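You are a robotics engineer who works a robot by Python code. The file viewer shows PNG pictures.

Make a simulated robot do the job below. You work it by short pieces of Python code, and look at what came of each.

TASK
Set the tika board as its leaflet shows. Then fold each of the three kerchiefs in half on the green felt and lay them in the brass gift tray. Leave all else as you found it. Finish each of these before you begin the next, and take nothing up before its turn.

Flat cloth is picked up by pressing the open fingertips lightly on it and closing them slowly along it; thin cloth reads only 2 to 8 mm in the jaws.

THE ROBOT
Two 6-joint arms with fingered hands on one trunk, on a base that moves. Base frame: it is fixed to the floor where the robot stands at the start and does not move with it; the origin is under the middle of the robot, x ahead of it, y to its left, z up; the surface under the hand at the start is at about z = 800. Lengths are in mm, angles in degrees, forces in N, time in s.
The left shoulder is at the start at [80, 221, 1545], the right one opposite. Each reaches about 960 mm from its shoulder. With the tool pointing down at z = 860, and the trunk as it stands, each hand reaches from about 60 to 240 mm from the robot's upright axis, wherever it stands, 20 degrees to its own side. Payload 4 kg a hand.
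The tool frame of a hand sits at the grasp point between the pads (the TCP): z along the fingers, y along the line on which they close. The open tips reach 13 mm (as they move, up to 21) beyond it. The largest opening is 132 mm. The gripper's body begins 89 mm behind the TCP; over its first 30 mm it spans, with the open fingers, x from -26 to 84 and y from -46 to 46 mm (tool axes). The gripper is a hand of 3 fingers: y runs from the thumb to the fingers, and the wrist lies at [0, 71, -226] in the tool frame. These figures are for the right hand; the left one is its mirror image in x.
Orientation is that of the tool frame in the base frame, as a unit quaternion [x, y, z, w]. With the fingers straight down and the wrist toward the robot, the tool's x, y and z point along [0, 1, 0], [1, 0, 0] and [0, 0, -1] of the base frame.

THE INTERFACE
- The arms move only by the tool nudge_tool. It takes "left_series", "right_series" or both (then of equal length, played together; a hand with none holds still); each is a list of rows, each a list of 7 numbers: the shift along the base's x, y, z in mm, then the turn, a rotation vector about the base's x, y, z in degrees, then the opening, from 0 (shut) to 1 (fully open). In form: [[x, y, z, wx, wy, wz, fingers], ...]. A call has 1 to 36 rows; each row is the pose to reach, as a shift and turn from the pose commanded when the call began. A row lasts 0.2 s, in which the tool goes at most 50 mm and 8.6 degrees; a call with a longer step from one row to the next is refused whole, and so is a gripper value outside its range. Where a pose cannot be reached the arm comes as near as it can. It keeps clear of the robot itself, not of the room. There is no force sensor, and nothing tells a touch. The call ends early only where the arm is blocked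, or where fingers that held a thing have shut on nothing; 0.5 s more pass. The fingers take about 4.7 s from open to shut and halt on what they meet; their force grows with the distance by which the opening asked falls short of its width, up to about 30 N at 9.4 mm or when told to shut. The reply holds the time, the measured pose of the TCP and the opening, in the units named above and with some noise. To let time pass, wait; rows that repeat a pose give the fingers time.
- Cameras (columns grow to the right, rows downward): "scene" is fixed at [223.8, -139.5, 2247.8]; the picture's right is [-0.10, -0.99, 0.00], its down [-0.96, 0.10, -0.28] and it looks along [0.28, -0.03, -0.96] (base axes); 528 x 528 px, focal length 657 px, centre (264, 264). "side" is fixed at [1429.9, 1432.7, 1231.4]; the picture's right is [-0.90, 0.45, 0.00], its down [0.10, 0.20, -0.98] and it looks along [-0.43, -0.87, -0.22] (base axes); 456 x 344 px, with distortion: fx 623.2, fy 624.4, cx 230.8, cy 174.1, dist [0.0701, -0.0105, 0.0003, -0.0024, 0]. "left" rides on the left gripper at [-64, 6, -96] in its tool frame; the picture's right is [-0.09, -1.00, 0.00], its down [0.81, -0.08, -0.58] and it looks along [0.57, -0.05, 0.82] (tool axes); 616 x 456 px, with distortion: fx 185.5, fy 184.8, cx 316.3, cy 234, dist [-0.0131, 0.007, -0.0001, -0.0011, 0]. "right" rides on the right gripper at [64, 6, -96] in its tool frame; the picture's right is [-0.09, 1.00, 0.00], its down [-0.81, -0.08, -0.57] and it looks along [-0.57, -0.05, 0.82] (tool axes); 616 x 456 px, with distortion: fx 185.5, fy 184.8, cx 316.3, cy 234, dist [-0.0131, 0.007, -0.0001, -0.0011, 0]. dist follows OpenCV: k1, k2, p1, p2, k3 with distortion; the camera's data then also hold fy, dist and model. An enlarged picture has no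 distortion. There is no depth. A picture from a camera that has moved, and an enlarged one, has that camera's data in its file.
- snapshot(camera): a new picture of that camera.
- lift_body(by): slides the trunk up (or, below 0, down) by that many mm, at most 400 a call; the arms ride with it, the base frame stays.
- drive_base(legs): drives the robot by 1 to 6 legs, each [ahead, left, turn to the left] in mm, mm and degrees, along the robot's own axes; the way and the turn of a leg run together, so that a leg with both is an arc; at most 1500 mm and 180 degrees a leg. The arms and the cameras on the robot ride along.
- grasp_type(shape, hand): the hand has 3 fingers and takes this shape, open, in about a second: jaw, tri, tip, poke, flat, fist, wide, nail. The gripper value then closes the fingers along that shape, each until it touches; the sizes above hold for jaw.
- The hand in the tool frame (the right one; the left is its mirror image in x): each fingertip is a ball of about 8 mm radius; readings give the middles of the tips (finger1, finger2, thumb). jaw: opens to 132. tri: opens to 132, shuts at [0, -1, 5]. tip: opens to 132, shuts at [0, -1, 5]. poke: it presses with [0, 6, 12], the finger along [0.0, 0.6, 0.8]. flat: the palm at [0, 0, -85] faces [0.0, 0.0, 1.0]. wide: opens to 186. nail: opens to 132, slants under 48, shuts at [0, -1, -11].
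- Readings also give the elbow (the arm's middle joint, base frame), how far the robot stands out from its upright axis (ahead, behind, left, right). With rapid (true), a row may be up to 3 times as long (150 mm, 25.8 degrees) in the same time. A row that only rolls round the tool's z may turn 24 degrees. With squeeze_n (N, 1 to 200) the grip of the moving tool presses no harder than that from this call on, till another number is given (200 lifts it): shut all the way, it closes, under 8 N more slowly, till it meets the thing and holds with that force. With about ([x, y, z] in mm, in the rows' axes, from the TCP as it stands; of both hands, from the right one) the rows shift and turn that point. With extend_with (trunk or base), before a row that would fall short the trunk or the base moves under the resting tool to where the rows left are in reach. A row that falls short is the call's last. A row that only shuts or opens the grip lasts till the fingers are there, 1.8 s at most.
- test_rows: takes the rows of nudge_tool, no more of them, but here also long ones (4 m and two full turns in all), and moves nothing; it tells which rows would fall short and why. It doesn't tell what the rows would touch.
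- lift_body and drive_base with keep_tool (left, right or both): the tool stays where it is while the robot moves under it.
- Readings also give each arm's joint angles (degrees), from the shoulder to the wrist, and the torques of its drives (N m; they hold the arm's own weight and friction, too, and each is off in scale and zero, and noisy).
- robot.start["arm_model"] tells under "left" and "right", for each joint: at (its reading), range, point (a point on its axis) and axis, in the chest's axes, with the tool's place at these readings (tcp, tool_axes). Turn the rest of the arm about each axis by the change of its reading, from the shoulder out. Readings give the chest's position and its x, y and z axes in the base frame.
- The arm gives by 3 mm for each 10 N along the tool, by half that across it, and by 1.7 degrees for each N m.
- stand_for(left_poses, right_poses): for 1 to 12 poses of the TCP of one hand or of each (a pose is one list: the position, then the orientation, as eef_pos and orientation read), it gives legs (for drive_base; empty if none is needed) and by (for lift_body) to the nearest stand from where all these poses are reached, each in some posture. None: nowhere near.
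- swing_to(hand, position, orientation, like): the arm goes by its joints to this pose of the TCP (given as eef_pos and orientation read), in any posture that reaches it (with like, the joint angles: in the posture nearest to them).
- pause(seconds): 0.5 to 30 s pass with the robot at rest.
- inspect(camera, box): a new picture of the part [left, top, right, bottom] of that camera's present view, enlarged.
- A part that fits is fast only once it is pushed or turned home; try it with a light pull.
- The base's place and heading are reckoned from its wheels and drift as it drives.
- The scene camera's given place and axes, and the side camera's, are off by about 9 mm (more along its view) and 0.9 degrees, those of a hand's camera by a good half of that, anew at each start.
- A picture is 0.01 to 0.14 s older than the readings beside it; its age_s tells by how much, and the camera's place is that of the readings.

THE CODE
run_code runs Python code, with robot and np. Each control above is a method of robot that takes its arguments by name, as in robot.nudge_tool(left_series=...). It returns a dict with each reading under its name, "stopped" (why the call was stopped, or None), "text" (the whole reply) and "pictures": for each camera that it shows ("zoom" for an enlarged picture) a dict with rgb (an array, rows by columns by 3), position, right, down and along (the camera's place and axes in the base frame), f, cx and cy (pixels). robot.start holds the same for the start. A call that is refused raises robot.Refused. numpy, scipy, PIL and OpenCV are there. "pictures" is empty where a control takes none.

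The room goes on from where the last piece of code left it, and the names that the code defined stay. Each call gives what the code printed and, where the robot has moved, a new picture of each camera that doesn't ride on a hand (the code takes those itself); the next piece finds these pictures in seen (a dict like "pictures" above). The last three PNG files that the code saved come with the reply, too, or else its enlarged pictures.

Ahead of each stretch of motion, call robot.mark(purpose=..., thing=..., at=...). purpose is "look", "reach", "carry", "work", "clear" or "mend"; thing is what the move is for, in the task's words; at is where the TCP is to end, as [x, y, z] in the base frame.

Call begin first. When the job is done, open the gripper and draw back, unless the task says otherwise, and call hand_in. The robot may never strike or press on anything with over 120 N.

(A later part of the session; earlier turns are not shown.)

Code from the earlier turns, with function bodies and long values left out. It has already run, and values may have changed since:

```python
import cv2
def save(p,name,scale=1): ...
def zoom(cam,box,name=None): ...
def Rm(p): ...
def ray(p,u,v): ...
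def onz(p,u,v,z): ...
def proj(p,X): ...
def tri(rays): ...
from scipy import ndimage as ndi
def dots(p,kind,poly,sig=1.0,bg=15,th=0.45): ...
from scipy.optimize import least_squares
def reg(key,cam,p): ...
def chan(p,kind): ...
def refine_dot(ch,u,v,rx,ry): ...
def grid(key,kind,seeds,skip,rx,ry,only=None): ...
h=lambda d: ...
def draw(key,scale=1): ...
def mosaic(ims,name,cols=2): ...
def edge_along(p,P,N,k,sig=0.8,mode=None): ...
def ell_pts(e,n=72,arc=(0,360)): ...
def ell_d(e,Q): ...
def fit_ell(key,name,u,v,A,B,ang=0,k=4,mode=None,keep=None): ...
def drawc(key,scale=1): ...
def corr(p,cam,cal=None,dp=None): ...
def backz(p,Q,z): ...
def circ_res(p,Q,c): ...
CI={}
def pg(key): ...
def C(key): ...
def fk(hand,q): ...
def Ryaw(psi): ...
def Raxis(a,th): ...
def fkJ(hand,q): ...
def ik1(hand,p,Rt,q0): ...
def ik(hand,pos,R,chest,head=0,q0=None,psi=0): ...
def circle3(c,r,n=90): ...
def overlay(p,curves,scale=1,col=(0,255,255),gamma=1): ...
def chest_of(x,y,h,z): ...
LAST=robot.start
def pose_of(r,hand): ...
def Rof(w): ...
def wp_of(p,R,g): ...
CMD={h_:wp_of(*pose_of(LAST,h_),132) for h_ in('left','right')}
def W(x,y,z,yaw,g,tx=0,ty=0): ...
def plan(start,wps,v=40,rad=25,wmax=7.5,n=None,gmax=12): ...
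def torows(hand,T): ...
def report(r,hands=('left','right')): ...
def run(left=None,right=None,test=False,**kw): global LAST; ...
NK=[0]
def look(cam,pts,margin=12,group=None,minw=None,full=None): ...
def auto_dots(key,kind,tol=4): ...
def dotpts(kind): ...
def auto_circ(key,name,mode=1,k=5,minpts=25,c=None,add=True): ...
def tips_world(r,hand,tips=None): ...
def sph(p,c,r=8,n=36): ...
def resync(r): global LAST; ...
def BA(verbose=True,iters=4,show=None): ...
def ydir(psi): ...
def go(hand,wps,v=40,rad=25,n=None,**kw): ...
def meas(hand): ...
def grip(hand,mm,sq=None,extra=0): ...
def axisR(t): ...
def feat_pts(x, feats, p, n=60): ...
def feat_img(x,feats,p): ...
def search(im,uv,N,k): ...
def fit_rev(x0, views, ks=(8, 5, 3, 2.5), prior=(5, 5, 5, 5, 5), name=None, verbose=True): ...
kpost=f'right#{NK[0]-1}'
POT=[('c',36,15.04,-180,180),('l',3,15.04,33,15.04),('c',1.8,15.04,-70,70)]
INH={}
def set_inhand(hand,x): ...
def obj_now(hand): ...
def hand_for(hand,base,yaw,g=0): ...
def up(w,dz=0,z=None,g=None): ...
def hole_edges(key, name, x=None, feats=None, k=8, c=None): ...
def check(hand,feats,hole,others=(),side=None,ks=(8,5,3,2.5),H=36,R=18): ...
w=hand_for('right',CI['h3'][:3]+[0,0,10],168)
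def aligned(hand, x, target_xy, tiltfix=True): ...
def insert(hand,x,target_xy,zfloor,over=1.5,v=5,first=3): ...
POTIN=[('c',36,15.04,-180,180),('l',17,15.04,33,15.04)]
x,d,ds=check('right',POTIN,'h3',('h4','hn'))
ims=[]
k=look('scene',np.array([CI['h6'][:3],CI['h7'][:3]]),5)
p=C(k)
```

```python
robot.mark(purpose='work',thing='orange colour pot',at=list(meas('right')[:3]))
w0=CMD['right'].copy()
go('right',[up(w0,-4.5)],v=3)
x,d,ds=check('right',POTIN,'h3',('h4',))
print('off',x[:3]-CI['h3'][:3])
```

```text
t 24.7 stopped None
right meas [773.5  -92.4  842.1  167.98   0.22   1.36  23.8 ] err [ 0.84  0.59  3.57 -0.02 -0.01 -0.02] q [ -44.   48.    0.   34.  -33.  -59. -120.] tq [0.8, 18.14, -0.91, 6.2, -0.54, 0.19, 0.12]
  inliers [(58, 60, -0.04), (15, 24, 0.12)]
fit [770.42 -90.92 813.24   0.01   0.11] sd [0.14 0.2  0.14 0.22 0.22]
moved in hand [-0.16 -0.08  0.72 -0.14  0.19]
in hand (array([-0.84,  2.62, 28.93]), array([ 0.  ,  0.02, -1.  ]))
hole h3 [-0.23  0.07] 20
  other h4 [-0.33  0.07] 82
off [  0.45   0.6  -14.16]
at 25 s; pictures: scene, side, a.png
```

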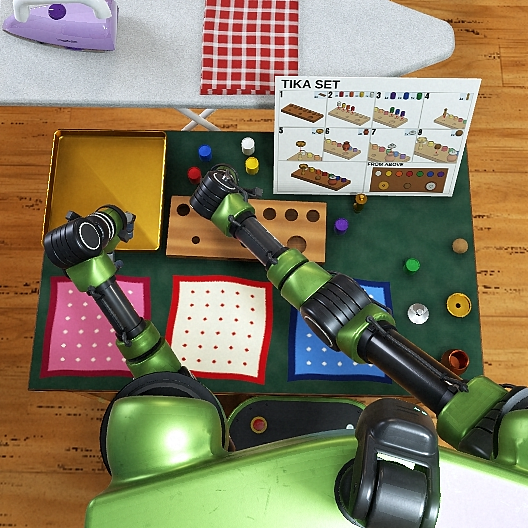

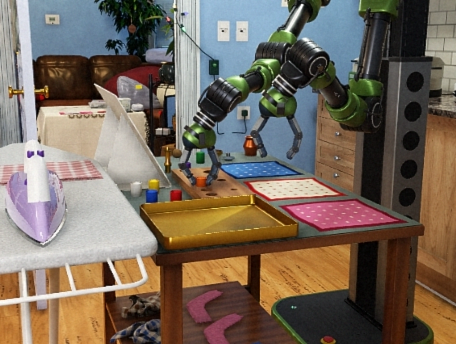

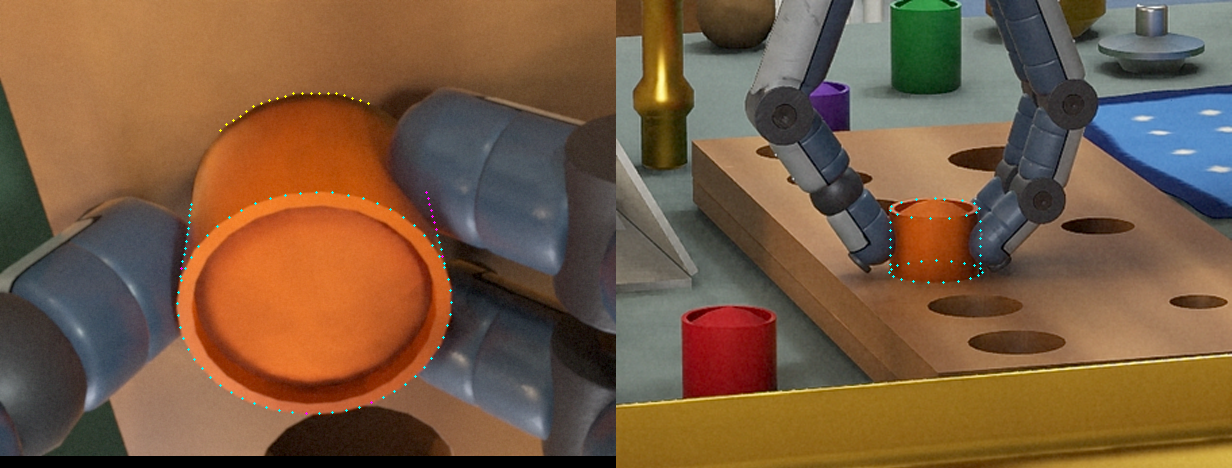

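```python
go('right',[up(w0,3.5)],v=4)
x,d,ds=check('right',POTIN,'h3',('h4',),ks=(14,8,4,2.5))
print('off',x[:3]-CI['h3'][:3])
```

```text
t 26.0 stopped None
right meas [773.2  -93.4  845.1  167.91   0.08   1.54  23.1 ] err [ 0.54 -0.41 -1.43 -0.09 -0.15  0.15] q [ -44.   47.    0.   36.  -33.  -60. -120.] tq [0.77, 22.0, -0.7, 8.74, -0.59, 0.2, 0.11]
  inliers [(59, 60, 0.01), (17, 24, 0.13)]
fit [769.86 -92.24 815.54  -0.07   1.68] sd [0.15 0.2  0.15 0.22 0.23]
moved in hand [-0.18 -0.26 -0.71  0.07  1.39]
in hand (array([-0.56,  2.72, 29.65]), array([-0., -0., -1.]))
hole h3 None 0
  other h4 [-0.35  0.06] 73
off [ -0.11  -0.72 -11.87]
at 26 s; pictures: scene, side, a.png
```

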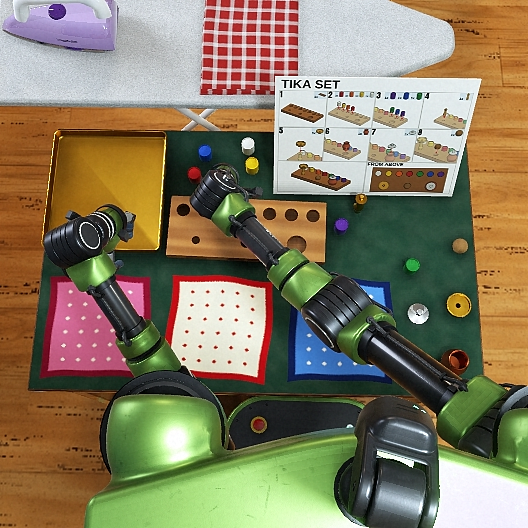

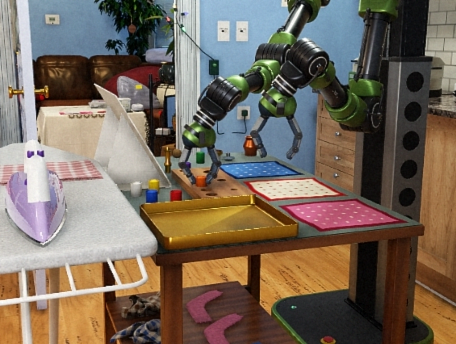

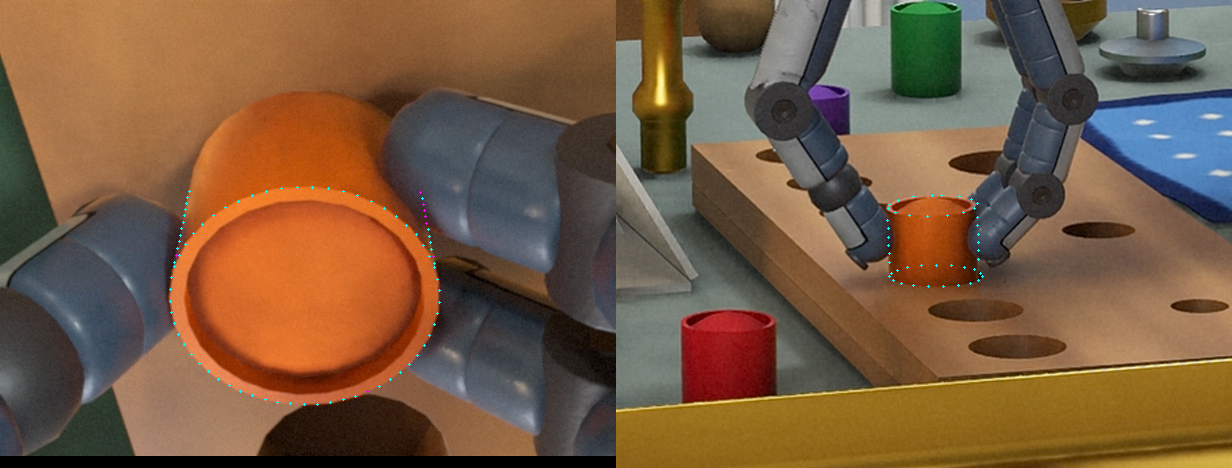

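```python
go('right',[up(w0,0.3)],v=4)
robot.mark(purpose='clear',thing='orange colour pot',at=[602,-499,900])
grip('right',42)
g=CI['green'][:2]-3.2*ydir(140)
TR=plan(CMD['right'],[up(CMD['right'],z=905),W(*g,905,140,44)],v=42,rad=35)
c=CI['yellow'][:2]-3.2*ydir(150)
TL=plan(CMD['left'],[W(*c,890,150,42),W(*c,860,150,42)],v=42,rad=25)
TL=np.vstack([[CMD['left']]*7,TL]);print(len(TR),len(TL))
run(TL,TR)
k=look('left',np.array([CI[n][:3] for n in('yellow','white')]),25);print(auto_circ(k,'yellow',-1,5,add=False))
k2=look('side',np.array([[*c,803],[*c,1050]]),5);k3=look('scene',np.array([[*c,803],[*c,1050]]),35)
mosaic([overlay(C(k),[circle3(CI['yellow'],15),circle3(CI['white'],15)]),overlay(C(k2),[],1.35),overlay(C(k3),[])],'a.png',3)
```

```text
t 27.1 stopped None
right meas [773.   -92.8  843.3  167.98   0.06   1.38  23.1 ] err [ 0.34  0.19 -0.03 -0.02 -0.17 -0.01] q [ -44.   47.    0.   36.  -33.  -60. -120.] tq [0.47, 22.11, -0.73, 7.99, -0.57, 0.38, 0.28]
t 28.2 stopped None
right meas [773.2  -92.8  842.8  167.91   0.06   1.38  41.8 ] err [ 0.54  0.19 -0.53 -0.09 -0.17 -0.01] q [ -44.   47.    0.   36.  -33.  -60. -120.] tq [0.48, 21.48, -0.47, 8.16, -0.4, 0.15, 0.14]
tips [[11.9, 28.9, 4.5], [-12.0, 29.6, 4.8], [-0.2, -30.1, 3.9]]
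15 20
t 33.5 stopped None
left meas [ 884.7  -162.4   858.7   150.26    0.1     0.06   42.7 ] err [ 0.07  0.51 -1.3   0.26  0.1   0.06] q [ -3.  32.   0.  64.  14. -59. 158.] tq [1.11, 19.16, -1.63, 8.23, 0.23, 0.51, 0.23]
right meas [ 601.2  -498.3   904.5   139.9    -0.05    0.1    43.9 ] err [-0.29  0.02 -0.5  -0.1  -0.05  0.1 ] q [  -8.   -2.    0.  120.  -25.  -86. -144.] tq [-0.38, 6.62, -0.69, 8.29, -0.58, 0.46, 0.16]
(58, array([0.22, 0.26]))
at 34 s; pictures: scene, side, a.png
```

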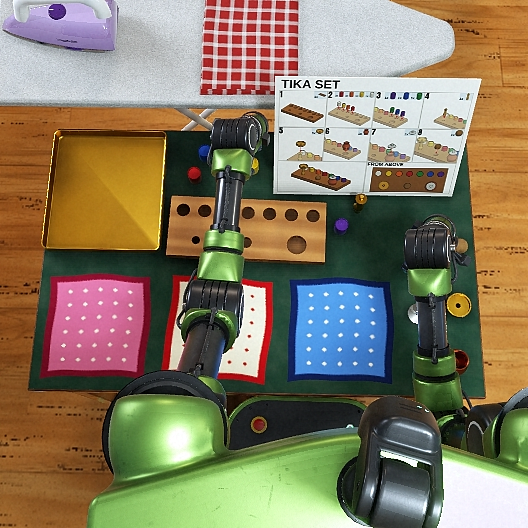

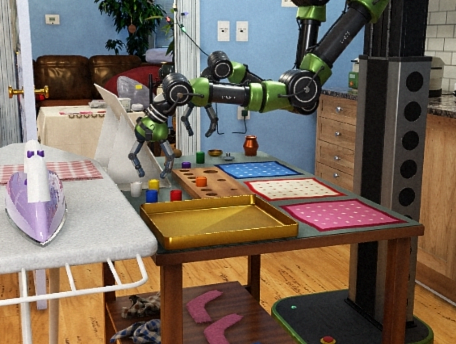

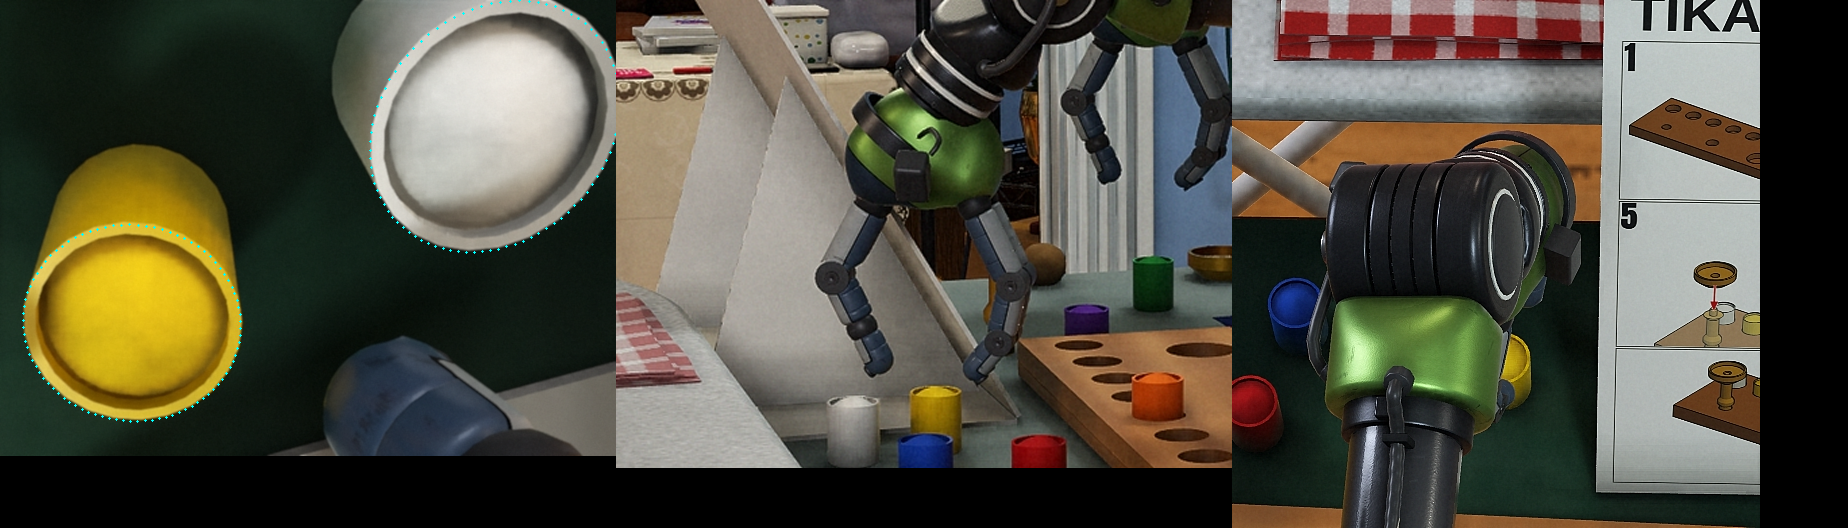

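```python
def fit_standing(hand,name,feats,x0,H=36,R=20,ks=(8,5,3,2.5)):
    k=look(hand,np.vstack([circle3(x0[:3]+[0,0,H],R),circle3(x0[:3],R)]),8)
    return fit_rev(x0,[(C(k),feats,1)],ks=ks)
robot.mark(purpose='reach',thing='yellow colour pot',at=[*c,833])
go('left',[W(*c,833.5,150,42)],v=15)
x0=np.r_[CI['yellow'][:3]-[0,0,36],0,0];print(x0)
x,im0=fit_standing('left','yellow',POT,x0)
grip('left',0,sq=10)
x,im1=fit_standing('left','yellow',POT,x,ks=(16,10,6,3,2.5));set_inhand('left',x)
mosaic(im0+im1,'a.png')
```

```text
t 34.9 stopped None
left meas [ 884.8  -162.3   832.5   150.26    0.1     0.06   42.7 ] err [ 0.17  0.61 -1.    0.26  0.1   0.06] q [ -3.  33.   0.  60.  15. -55. 156.] tq [0.57, 18.7, -1.15, 7.96, 0.21, 0.59, 0.24]
[ 881.86 -161.31  801.48    0.      0.  ]
  inliers [(60, 60, -0.09), (23, 24, -0.0), (23, 23, -0.1)]
fit [ 882.23 -161.19  801.33    0.06   -0.05] sd [0.05 0.06 0.1  0.1  0.1 ]
t 36.4 stopped None
left meas [ 884.7  -162.3   831.9   150.26    0.1     0.06   22.4 ] err [ 0.07  0.61 -1.6   0.26  0.1   0.06] q [ -3.  33.   0.  60.  15. -55. 156.] tq [0.19, 18.99, -1.57, 8.9, 0.08, 0.52, 0.31]
tips [[-12.7, 18.0, 5.1], [12.2, 18.2, 5.2], [0.0, -20.4, 4.7]]
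  inliers [(38, 60, -0.07), (8, 24, 0.79), (22, 23, 0.08)]
fit [ 884.21 -162.27  800.      2.72   -1.61] sd [0.07 0.08 0.14 0.15 0.19]
in hand (array([ 0.25,  0.39, 31.9 ]), array([ 0.05,  0.  , -1.  ]))
at 36 s; pictures: scene, side, a.png
```

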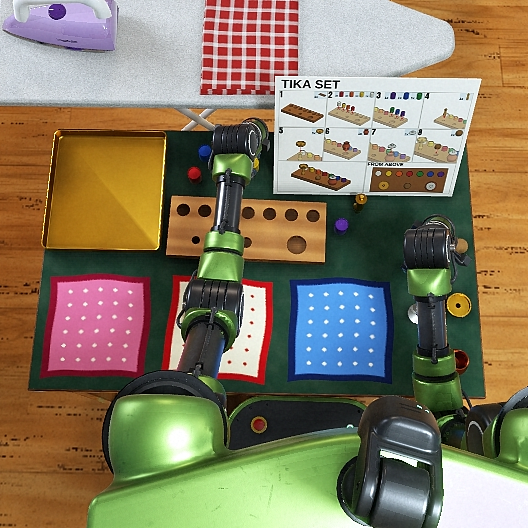

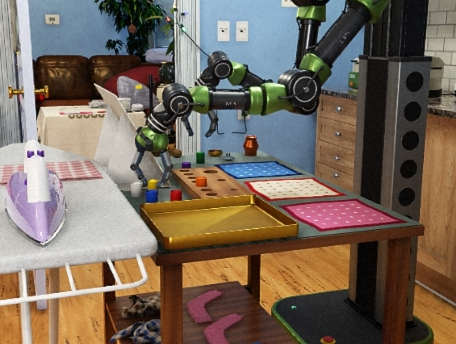

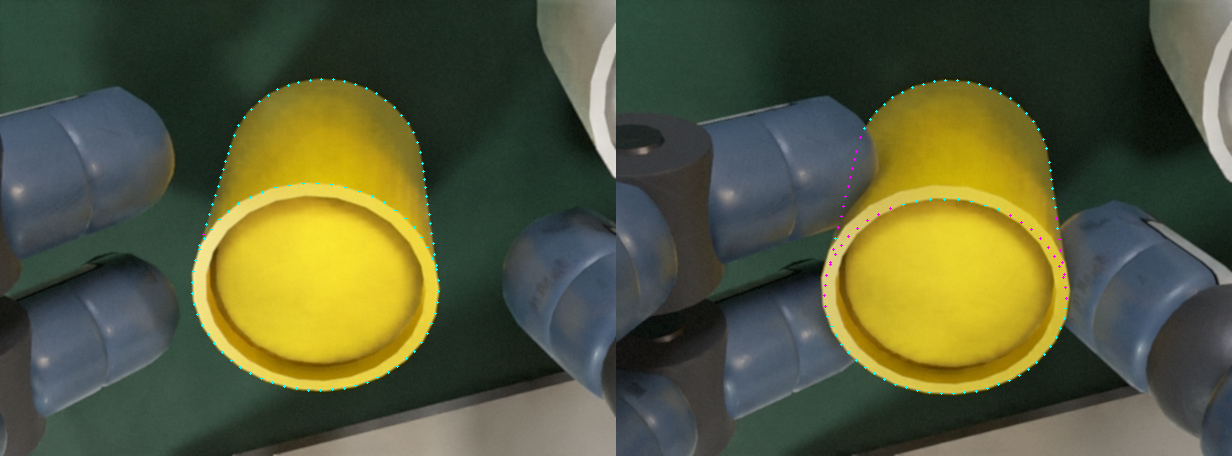

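```python
def score(x,p,fe):
    im=ndi.gaussian_filter(p['rgb'].astype(float),(.9,.9,0));uv,N,ID=feat_img(x,fe,p);Q,ok,s=search(im,uv,N,2.5);r=((Q-uv)*N).sum(1);return (ok*np.exp(-r*r/1.5)).sum()
def fit_multi(x0,p,fe,yaw,span=3,spanx=0):
    best=None;yd=np.r_[ydir(yaw),0,0,0];xd=np.r_[ydir(yaw+90),0,0,0]
    for s_ in np.arange(-span,span+.1,1.):
      for sx in np.arange(-spanx,spanx+.1,1.):
        x,_=fit_rev(x0+s_*yd+sx*xd,[(p,fe,1)],ks=(6,4,3,2.5),verbose=False);sc=score(x,p,fe)
        if best is None or sc>best[0]: best=(sc,x)
    return fit_rev(best[1],[(p,fe,1)],ks=(3,2.5,2.5))
POT=[('c',36,15.04,-180,180),('l',3,15.04,33,15.04),('c',1.8,15.04,-70,70),('c',36,13.0,-180,180)]
POTIN=[('c',36,15.04,-180,180),('l',17,15.04,33,15.04),('c',36,13.0,-180,180)]
x,_=fit_rev(x0,[(C(f'left#{NK[0]-1}'),POT,1)],ks=(4,3,2.5))
x,im=fit_multi(x,C(f'left#{NK[0]}'),POT,150);set_inhand('left',x)
def check(hand,feats,hole,others=(),H=36,R=18,span=2,spanx=0,x0=None,tag='a.png'):
    x0=obj_now(hand) if x0 is None else x0;hc=CI[hole]
    k=look(hand,np.vstack([circle3(x0[:3]+[0,0,H],R),circle3(x0[:3],R),circle3(hc,hc[3])]),6)
    k2=look('side',np.vstack([circle3(x0[:3]+[0,0,H],R),circle3(hc,hc[3])]),5)
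    x,ims=fit_multi(x0,C(k),feats,CMD[hand][3],span,spanx);print('moved in hand',x-x0);set_inhand(hand,x)
    d,Q=hole_edges(k,hole);print('hole',hole,d,len(Q))
    for u,v in Q: cv2.circle(ims[0],(int(u),int(v)),1,(255,255,0),-1)
    ds=[]
    for o in others:
        ko=look(hand,circle3(CI[o],CI[o][3]),8);do,Qo=hole_edges(ko,o);print('  other',o,do,len(Qo))
        if do is not None and len(Qo)>50: ds.append(do)
    p2=C(k2);ims.append(overlay(p2,[feat_pts(x,feats[:3],p2,30)[0][::2],circle3(hc,hc[3],20)],1.35,gamma=.75));mosaic(ims,tag)
    print('off',x[:3]-hc[:3]);return x,d,ds
w=hand_for('left',CI['h2'][:3]+[0,0,10],160)
robot.mark(purpose='carry',thing='yellow colour pot',at=list(w[:3]-[0,0,24]))
go('left',[up(CMD['left'],z=900),up(w,z=900),w],v=35,rad=22)
x,d,ds=check('left',POT,'h2',('h1','hs'))
```

```text
inliers [(60, 60, -0.07), (23, 24, 0.01), (23, 23, -0.1), (2, 60, -0.9)]
fit [ 882.23 -161.19  801.33    0.06   -0.06] sd [0.05 0.06 0.1  0.1  0.1 ]
  inliers [(60, 60, -0.05), (13, 24, -0.1), (21, 23, -0.06), (2, 60, -0.64)]
fit [ 884.22 -162.08  801.63    0.08   -0.12] sd [0.05 0.07 0.11 0.11 0.11]
in hand (array([ 0.08,  0.48, 30.28]), array([ 0.,  0., -1.]))
t 39.2 stopped None
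left meas [777.5  -41.4  866.5  159.8   -0.17   0.44  22.4 ] err [-0.46  0.7  -1.18 -0.2  -0.16  0.26] q [  8.  13.   0.  95.  14. -71. 159.] tq [0.91, 13.62, -1.67, 8.02, 0.25, 0.66, 0.22]
  inliers [(59, 60, -0.07), (14, 24, -0.4), (21, 23, -0.15), (2, 60, -0.5)]
fit [777.03 -41.24 836.11  -0.09   0.24] sd [0.06 0.07 0.1  0.1  0.11]
moved in hand [ 0.24  0.16 -0.12  0.07 -0.02]
in hand (array([-0.16,  0.31, 30.39]), array([ 0.,  0., -1.]))
hole h2 [0.21 0.19] 37
  other h1 [0.19 0.22] 40
  other hs [-0.01  0.18] 62
off [-0.35  0.78  8.71]
at 39 s; pictures: scene, side, a.png
```

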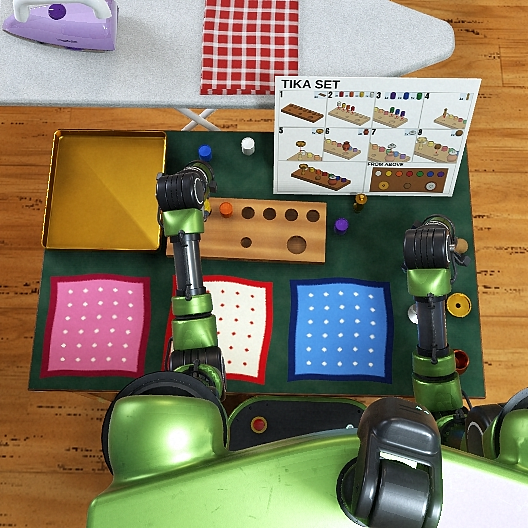

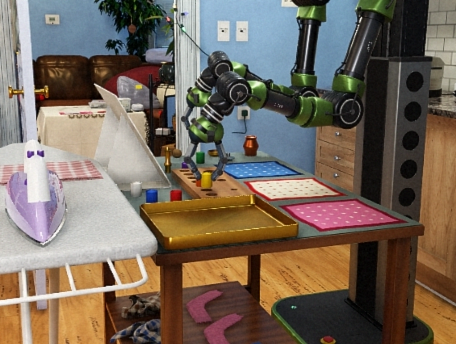

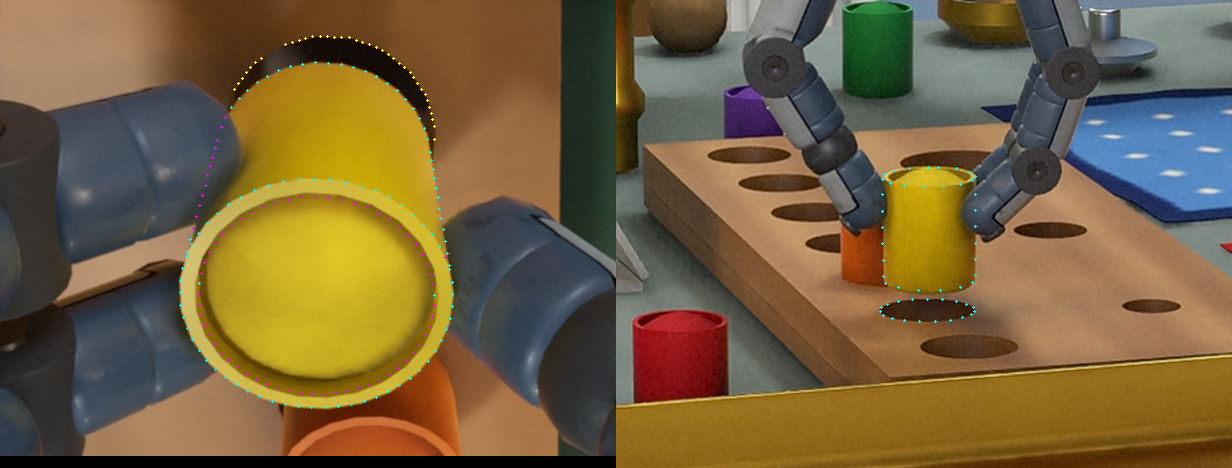

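```python
POT[3]=POTIN[2]=('c',36,13.4,-180,180)
insert('left',x,CI['h2'][:2]+d,813.3,over=1.5)
x,d,ds=check('left',POTIN,'h2',())
```

```text
t 41.1 stopped None
left meas [777.9  -42.2  843.6  160.05   0.19   0.13  22.4 ] err [-0.5   0.55  0.23  0.05  0.11  0.19] q [  8.  12.   0.  92.  14. -67. 159.] tq [0.95, 12.05, -1.19, 7.51, 0.08, 0.56, 0.22]
  inliers [(60, 60, -0.05), (14, 24, -0.25), (59, 60, -0.05)]
fit [777.28 -42.33 813.18  -0.17   0.13] sd [0.1  0.2  0.13 0.23 0.17]
moved in hand [-0.32 -0.48 -0.03 -0.43  0.2 ]
in hand (array([ 0.41,  0.44, 30.42]), array([-0.01,  0.  , -1.  ]))
hole h2 None 0
off [ -0.11  -0.31 -14.22]
at 41 s; pictures: scene, side, a.png
```

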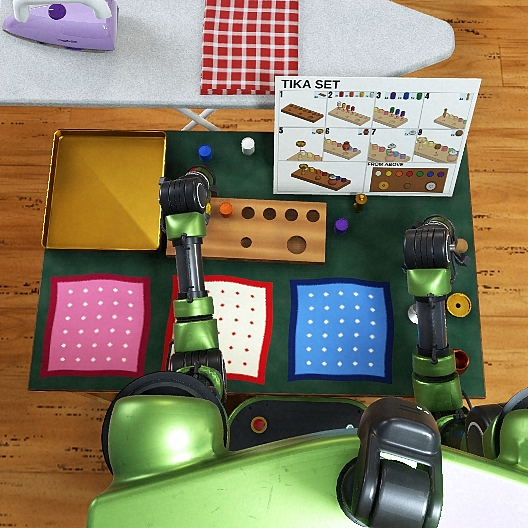

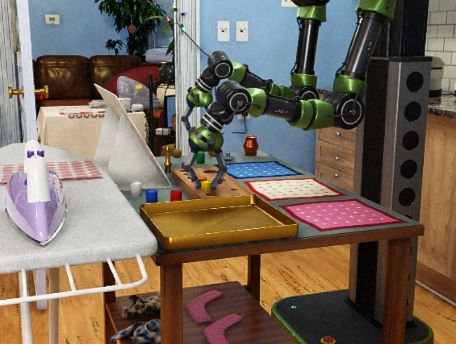

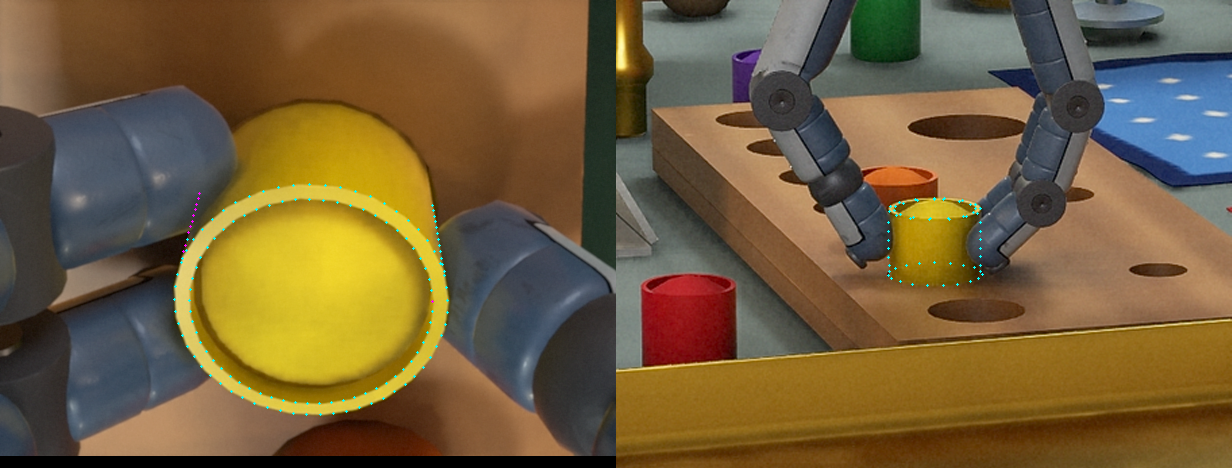

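```python
def release(hand,thing,g=42):
    robot.mark(purpose='clear',thing=thing,at=list(CMD[hand][:3]+[0,0,45]));grip(hand,g)
def fetch_pot(hand,name,yaw,via=None,zt=895):
    c=CI[name][:2]-(0.7 if hand=='left' else 2.5)*ydir(yaw)
    robot.mark(purpose='reach',thing=name+' colour pot',at=[*c,832.5])
    wps=([] if CMD[hand][2]>880 else [up(CMD[hand],z=zt)])+(via or [])+[W(*c,min(zt,890),yaw,42),W(*c,833.7,yaw,42)]
    r=go(hand,wps,v=35,rad=22)
    x,im0=fit_standing(hand,name,POT,np.r_[CI[name][:3]-[0,0,36],0,0],ks=(5,3,2.5))
    assert not r['stopped'] and np.linalg.norm(x[:2]-CI[name][:2])<2 and np.linalg.norm((meas(hand)-CMD[hand])[:3])<3
    grip(hand,0,sq=10)
    k=look(hand,np.vstack([circle3(x[:3]+[0,0,36],20),circle3(x[:3],20)]),8);x,im1=fit_multi(x,C(k),POT,yaw);set_inhand(hand,x);mosaic(im0+im1,'b.png')
    assert 19<LAST[hand+'_gripper_width']<28 and np.abs(x[3:]).max()<5
def carry_pot(hand,name,hole,yaw,others=(),via=None):
    w=hand_for(hand,CI[hole][:3]+[0,0,10],yaw)
    robot.mark(purpose='carry',thing=name+' colour pot',at=list(w[:3]-[0,0,24]))
    go(hand,[up(CMD[hand],z=903)]+(via or [])+[up(w,z=903),w],v=35,rad=22)
    return check(hand,POT,hole,others)
release('left','yellow colour pot')
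fetch_pot('left','white',150)
x,d,ds=carry_pot('left','white','h1',160,('hs',))
```

```text
t 42.2 stopped None
left meas [777.7  -41.9  842.6  160.21   0.19   0.13  41.5 ] err [-0.7   0.85 -0.77  0.21  0.11  0.19] q [  8.  12.   0.  92.  14. -67. 159.] tq [0.45, 12.91, -1.44, 8.3, 0.12, 0.54, 0.29]
tips [[-12.0, 28.7, 5.1], [12.4, 28.4, 5.1], [0.0, -29.4, 4.3]]
t 45.1 stopped None
left meas [ 934.6  -156.4   832.3   150.1     0.1     0.06   41.8 ] err [ 0.33  0.35 -1.4   0.1   0.1   0.06] q [ -2.  45.   0.  38.  18. -46. 151.] tq [-0.03, 21.05, -1.55, 7.96, 0.19, 0.6, 0.22]
  inliers [(59, 60, -0.04), (23, 24, 0.01), (23, 23, 0.04), (58, 60, 0.11)]
fit [ 933.82 -156.07  801.41    0.06   -0.07] sd [0.05 0.06 0.08 0.09 0.09]
t 46.7 stopped None
left meas [ 934.5  -156.4   832.1   150.1     0.1     0.06   24.5 ] err [ 0.23  0.35 -1.6   0.1   0.1   0.06] q [ -2.  44.   0.  38.  18. -46. 151.] tq [0.19, 21.12, -1.49, 8.23, 0.12, 0.44, 0.3]
tips [[-12.2, 18.4, 4.7], [11.9, 18.6, 4.3], [-0.4, -21.3, 2.8]]
  inliers [(60, 60, -0.05), (11, 24, -0.07), (22, 23, -0.05), (58, 60, 0.04)]
fit [ 934.07 -156.19  801.98   -0.64   -1.18] sd [0.05 0.07 0.08 0.09 0.09]
in hand (array([ 0.06,  0.43, 30.12]), array([-0.  ,  0.03, -1.  ]))
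t 49.7 stopped None
left meas [785.6    8.3  866.2  160.05   0.73   1.35  24.7 ] err [-0.32  1.19 -1.3   0.05  0.21  0.  ] q [ 14.  15.   0.  92.  16. -73. 154.] tq [0.21, 13.65, -1.37, 8.03, 0.12, 0.66, 0.2]
  inliers [(60, 60, 0.04), (13, 24, -0.37), (22, 23, -0.07), (58, 60, -0.06)]
fit [784.45   8.46 836.15  -0.16   0.35] sd [0.05 0.06 0.08 0.08 0.09]
moved in hand [-0.01 -0.31  0.05 -0.38  0.35]
in hand (array([ 0.36,  0.34, 30.06]), array([-0.01,  0.02, -1.  ]))
hole h1 [0.22 0.08] 37
  other hs None 0
off [-0.34  0.99  8.75]
at 50 s; pictures: scene, side, b.png, a.png
```

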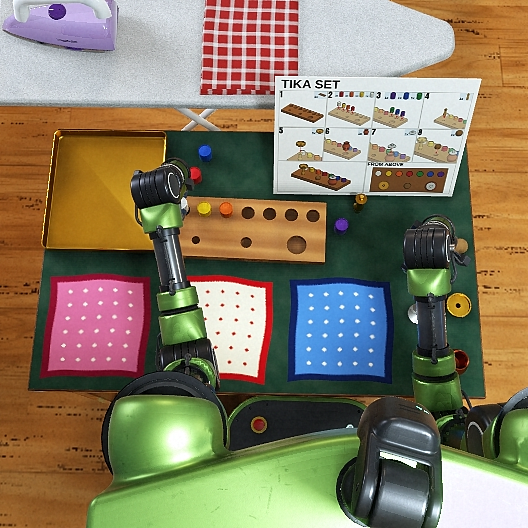

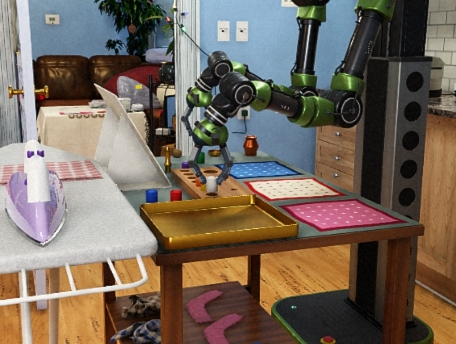

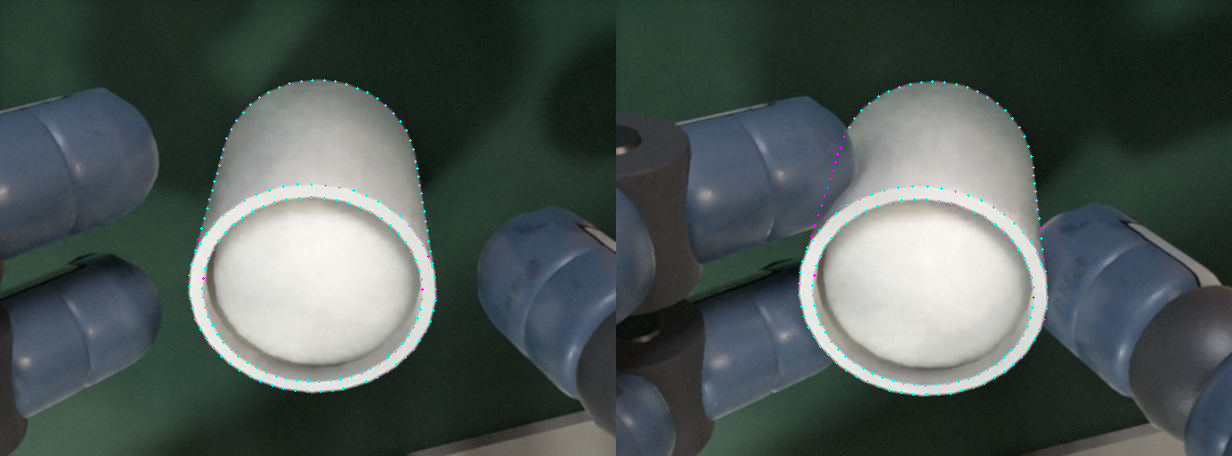

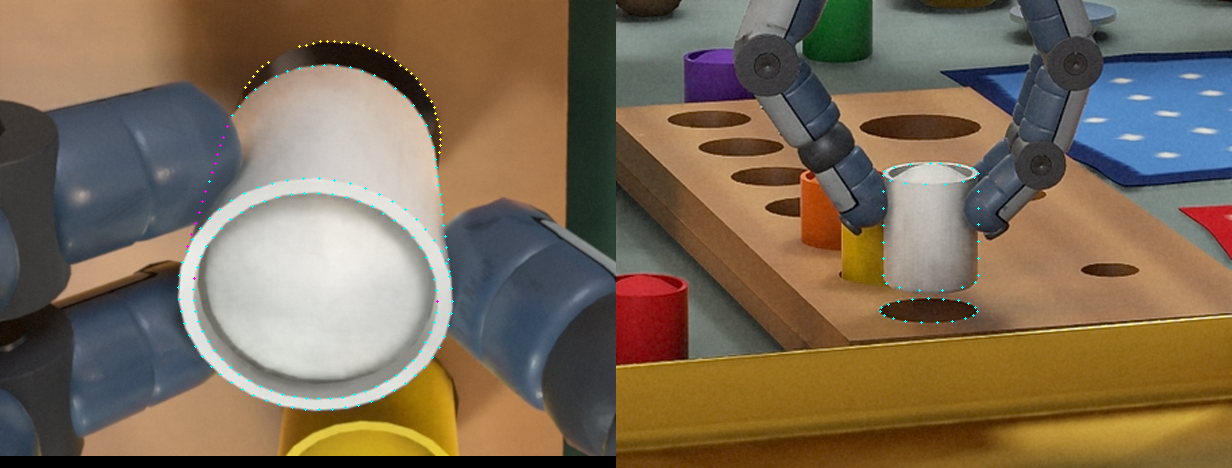

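```python
def seat_pot(hand,name,hole,x,d):
    insert(hand,x,CI[hole][:2]+d,813.3,over=1.5)
    x,d,ds=check(hand,POTIN,hole,(),tag='c.png');assert x[2]-CI[hole][2]<-13.6
    release(hand,name+' colour pot')
def qat(hand,p,yaw):
    q,e=ik(hand,p,Ryaw(yaw),np.array(LAST['chest position']),LAST['robot x, y, heading'][2],LAST[hand+'_joint angles'],psi=yaw);return q.round(0),round(e,1)
print([qat('left',[*CI['h4'][:2],z],153) for z in(903,845)],[qat('left',[*CI['h6'][:2],z],143) for z in(903,845)])
seat_pot('left','white','h1',x,d)
fetch_pot('left','red',127)
x,d,ds=carry_pot('left','red','h4',153,('h5',))
```

```text
[(array([ -4.,  14.,   0., 100.,  10., -75., 165.]), np.float64(0.0)), (array([ -4.,  12.,   0.,  92.,  11., -66., 163.]), np.float64(0.0))] [(array([-15.,  16.,   0.,  96.,  10., -74., 166.]), np.float64(0.0)), (array([-15.,  15.,   0.,  89.,  11., -65., 164.]), np.float64(0.0))]
t 51.5 stopped None
left meas [786.2    6.8  843.6  160.05   0.73   1.35  23.6 ] err [-0.1   0.69  0.44  0.05  0.05  0.35] q [ 13.  14.   0.  89.  17. -69. 153.] tq [0.74, 12.73, -1.81, 7.19, 0.22, 0.52, 0.24]
  inliers [(60, 60, 0.01), (12, 24, -0.1), (58, 60, -0.05)]
fit [784.92   7.   813.46   0.25   0.7 ] sd [0.11 0.22 0.14 0.25 0.19]
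moved in hand [-0.14  0.04 -0.09  0.41  0.35]
in hand (array([ 0.37,  0.47, 30.16]), array([-0.  ,  0.01, -1.  ]))
hole h1 None 0
off [  0.13  -0.47 -13.94]
t 52.7 stopped None
left meas [786.     7.2  841.9  160.05   0.73   1.35  42.2 ] err [-0.3   1.09 -1.26  0.05  0.05  0.35] q [ 13.  14.   0.  89.  17. -69. 153.] tq [0.17, 14.23, -1.42, 8.15, 0.14, 0.57, 0.22]
tips [[-11.7, 28.6, 4.4], [12.0, 29.3, 5.0], [0.0, -30.0, 3.7]]
t 55.3 stopped None
left meas [870.3  -23.7  832.5  127.2    0.18   0.18  42.3 ] err [-0.38  1.13 -1.2   0.2   0.18  0.18] q [ 13.  32.   0.  61.  35. -72. 117.] tq [0.29, 18.34, -1.51, 8.13, 0.42, 0.42, 0.21]
  inliers [(60, 60, -0.19), (22, 24, 0.01), (23, 23, 0.04), (60, 60, 0.25)]
fit [870.56 -24.19 801.29   0.12  -0.1 ] sd [0.06 0.05 0.09 0.09 0.09]
t 56.8 stopped None
left meas [870.2  -23.6  832.2  127.2    0.18   0.18  24.  ] err [-0.48  1.23 -1.5   0.2   0.18  0.18] q [ 13.  32.   0.  61.  35. -72. 117.] tq [0.35, 18.52, -1.44, 8.23, 0.45, 0.32, 0.27]
tips [[-12.2, 17.6, 5.3], [11.7, 17.7, 5.0], [-0.2, -20.1, 3.2]]
  inliers [(60, 60, -0.24), (13, 24, 0.07), (22, 23, -0.02), (60, 60, 0.23)]
fit [869.71 -23.45 801.63  -1.1   -0.49] sd [0.06 0.06 0.09 0.1  0.09]
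in hand (array([ 0.28,  0.28, 30.57]), array([-0.  ,  0.02, -1.  ]))
t 59.5 stopped None
left meas [ 763.4  -141.1   867.4   153.09    0.81    1.31   23.6 ] err [-0.17  0.21 -0.56  0.09 -0.05  0.15] q [ -4.  13.   0.  95.  10. -71. 164.] tq [0.38, 13.57, -1.49, 8.43, 0.15, 0.68, 0.21]
  inliers [(59, 60, -0.03), (11, 24, -0.26), (22, 23, -0.06), (60, 60, -0.02)]
fit [ 762.73 -140.22  836.71    0.83   -0.59] sd [0.05 0.06 0.08 0.08 0.09]
moved in hand [ 0.4   0.57 -0.13  0.88 -0.74]
in hand (array([-0.41,  0.18, 30.7 ]), array([ 0.02,  0.03, -1.  ]))
hole h4 [0.41 0.04] 38
  other h5 [0.36 0.04] 52
off [0.15 0.75 9.31]
at 60 s; pictures: scene, side, c.png, b.png, a.png
```

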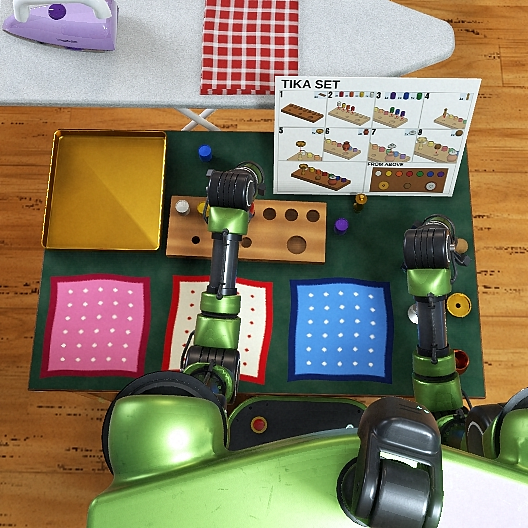

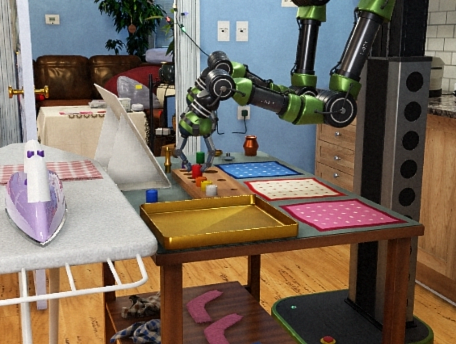

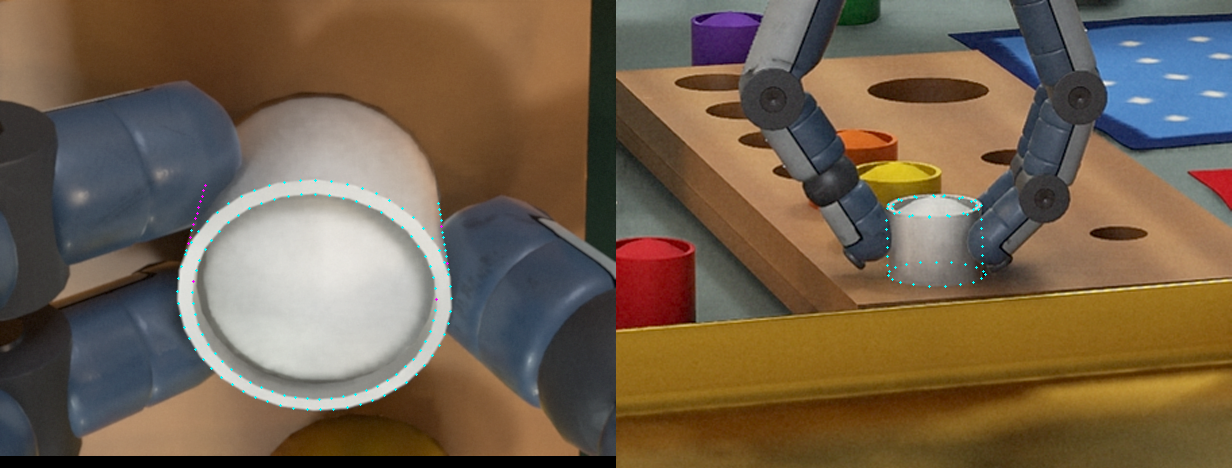

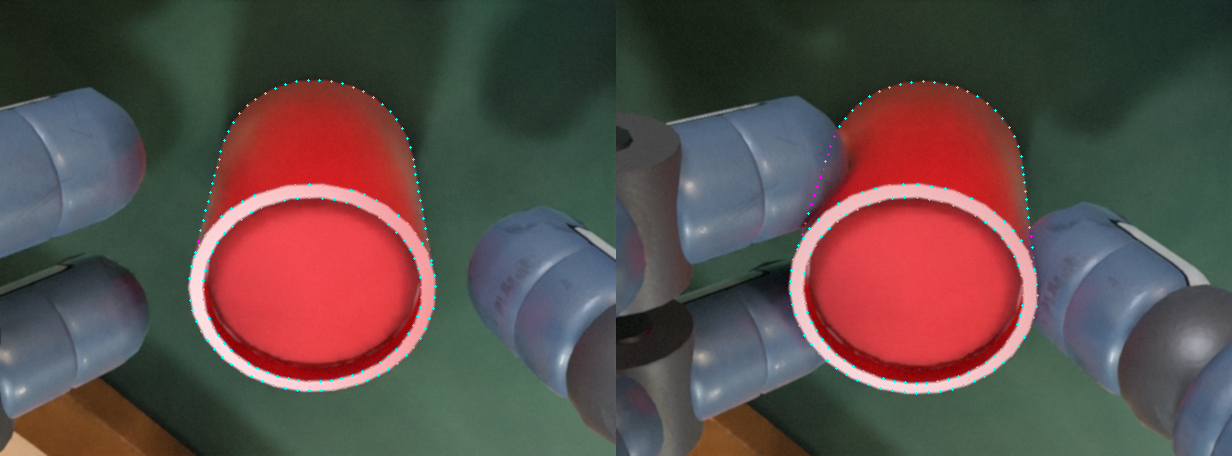

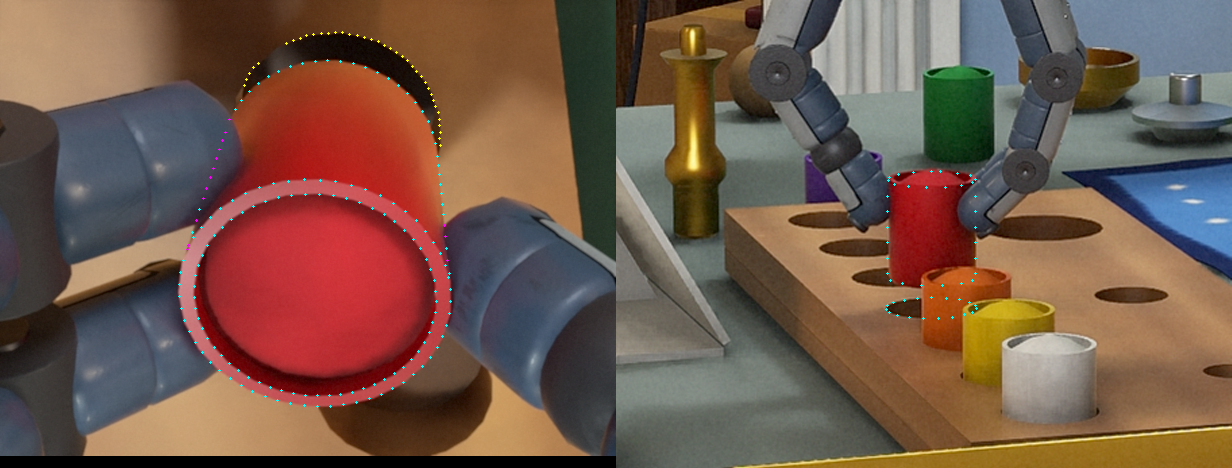

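```python
seat_pot('left','red','h4',x,d)
fetch_pot('left','blue',143)
x,d,ds=carry_pot('left','blue','h6',143,('h5',))
```

```text
t 61.3 stopped None
left meas [ 764.3  -141.2   843.7   153.09   -0.06    1.85   24.5 ] err [ 0.15  0.38  0.65  0.09 -0.08  0.1 ] q [ -4.  13.   0.  92.  11. -68. 163.] tq [0.09, 12.05, -1.26, 7.15, -0.04, 0.61, 0.24]
  inliers [(60, 60, 0.03), (14, 24, -0.21), (60, 60, -0.07)]
fit [ 762.68 -141.19  813.36   -0.58    1.26] sd [0.14 0.21 0.14 0.25 0.2 ]
moved in hand [-0.66 -0.4   0.35 -0.54  1.31]
in hand (array([ 0.25,  0.59, 30.37]), array([-0.  ,  0.01, -1.  ]))
hole h4 None 0
off [  0.1   -0.21 -14.04]
t 62.5 stopped None
left meas [ 764.   -141.    842.3   153.09   -0.06    1.85   42.3 ] err [-0.15  0.58 -0.75  0.09 -0.08  0.1 ] q [ -4.  13.   0.  92.  11. -68. 163.] tq [0.48, 13.54, -1.5, 7.99, 0.11, 0.6, 0.33]
tips [[-11.3, 28.1, 5.4], [11.4, 28.1, 4.5], [0.5, -30.0, 3.5]]
t 65.2 stopped None
left meas [926.4  -52.3  833.4  143.08  -0.15   0.31  42.8 ] err [ 0.4   0.96 -0.3   0.08 -0.15  0.31] q [  8.  41.   0.  45.  29. -56. 132.] tq [0.49, 20.54, -1.52, 8.01, 0.34, 0.44, 0.25]
  inliers [(60, 60, -0.16), (23, 24, -0.06), (23, 23, -0.14), (60, 60, 0.07)]
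fit [925.69 -52.62 801.14   0.06  -0.06] sd [0.05 0.06 0.08 0.09 0.09]
t 66.6 stopped None
left meas [926.3  -52.4  832.5  143.08  -0.1    0.2   22.3 ] err [ 0.3   0.86 -1.2   0.08 -0.1   0.2 ] q [  8.  41.   0.  44.  29. -56. 132.] tq [0.45, 20.93, -1.81, 7.65, 0.29, 0.55, 0.23]
tips [[-12.1, 18.0, 5.4], [11.9, 18.9, 4.8], [-0.2, -20.0, 5.0]]
  inliers [(60, 60, -0.14), (12, 24, -0.21), (22, 23, -0.04), (60, 60, 0.1)]
fit [924.83 -52.24 801.58  -0.87  -0.63] sd [0.05 0.07 0.08 0.09 0.09]
in hand (array([ 0.64,  1.22, 30.92]), array([-0.  ,  0.02, -1.  ]))
t 69.8 stopped None
left meas [ 748.7  -240.6   867.2   143.08    0.72    0.87   22.8 ] err [-0.88 -0.06 -1.1   0.08 -0.05  0.03] q [-15.  16.   0.  92.  10. -70. 165.] tq [0.36, 14.74, -1.48, 7.95, -0.02, 0.64, 0.26]
  inliers [(60, 60, -0.06), (10, 24, -0.07), (22, 23, -0.05), (60, 60, 0.01)]
fit [ 747.43 -239.93  836.34    0.38   -0.7 ] sd [0.05 0.06 0.08 0.09 0.09]
moved in hand [ 0.56  0.07  0.04  0.43 -0.74]
in hand (array([ 0.25,  0.81, 30.88]), array([ 0.01,  0.03, -1.  ]))
hole h6 [ 0.73 -0.11] 44
  other h5 [ 0.63 -0.05] 80
off [-0.34 -0.02  8.94]
at 70 s; pictures: scene, side, c.png, b.png, a.png
```

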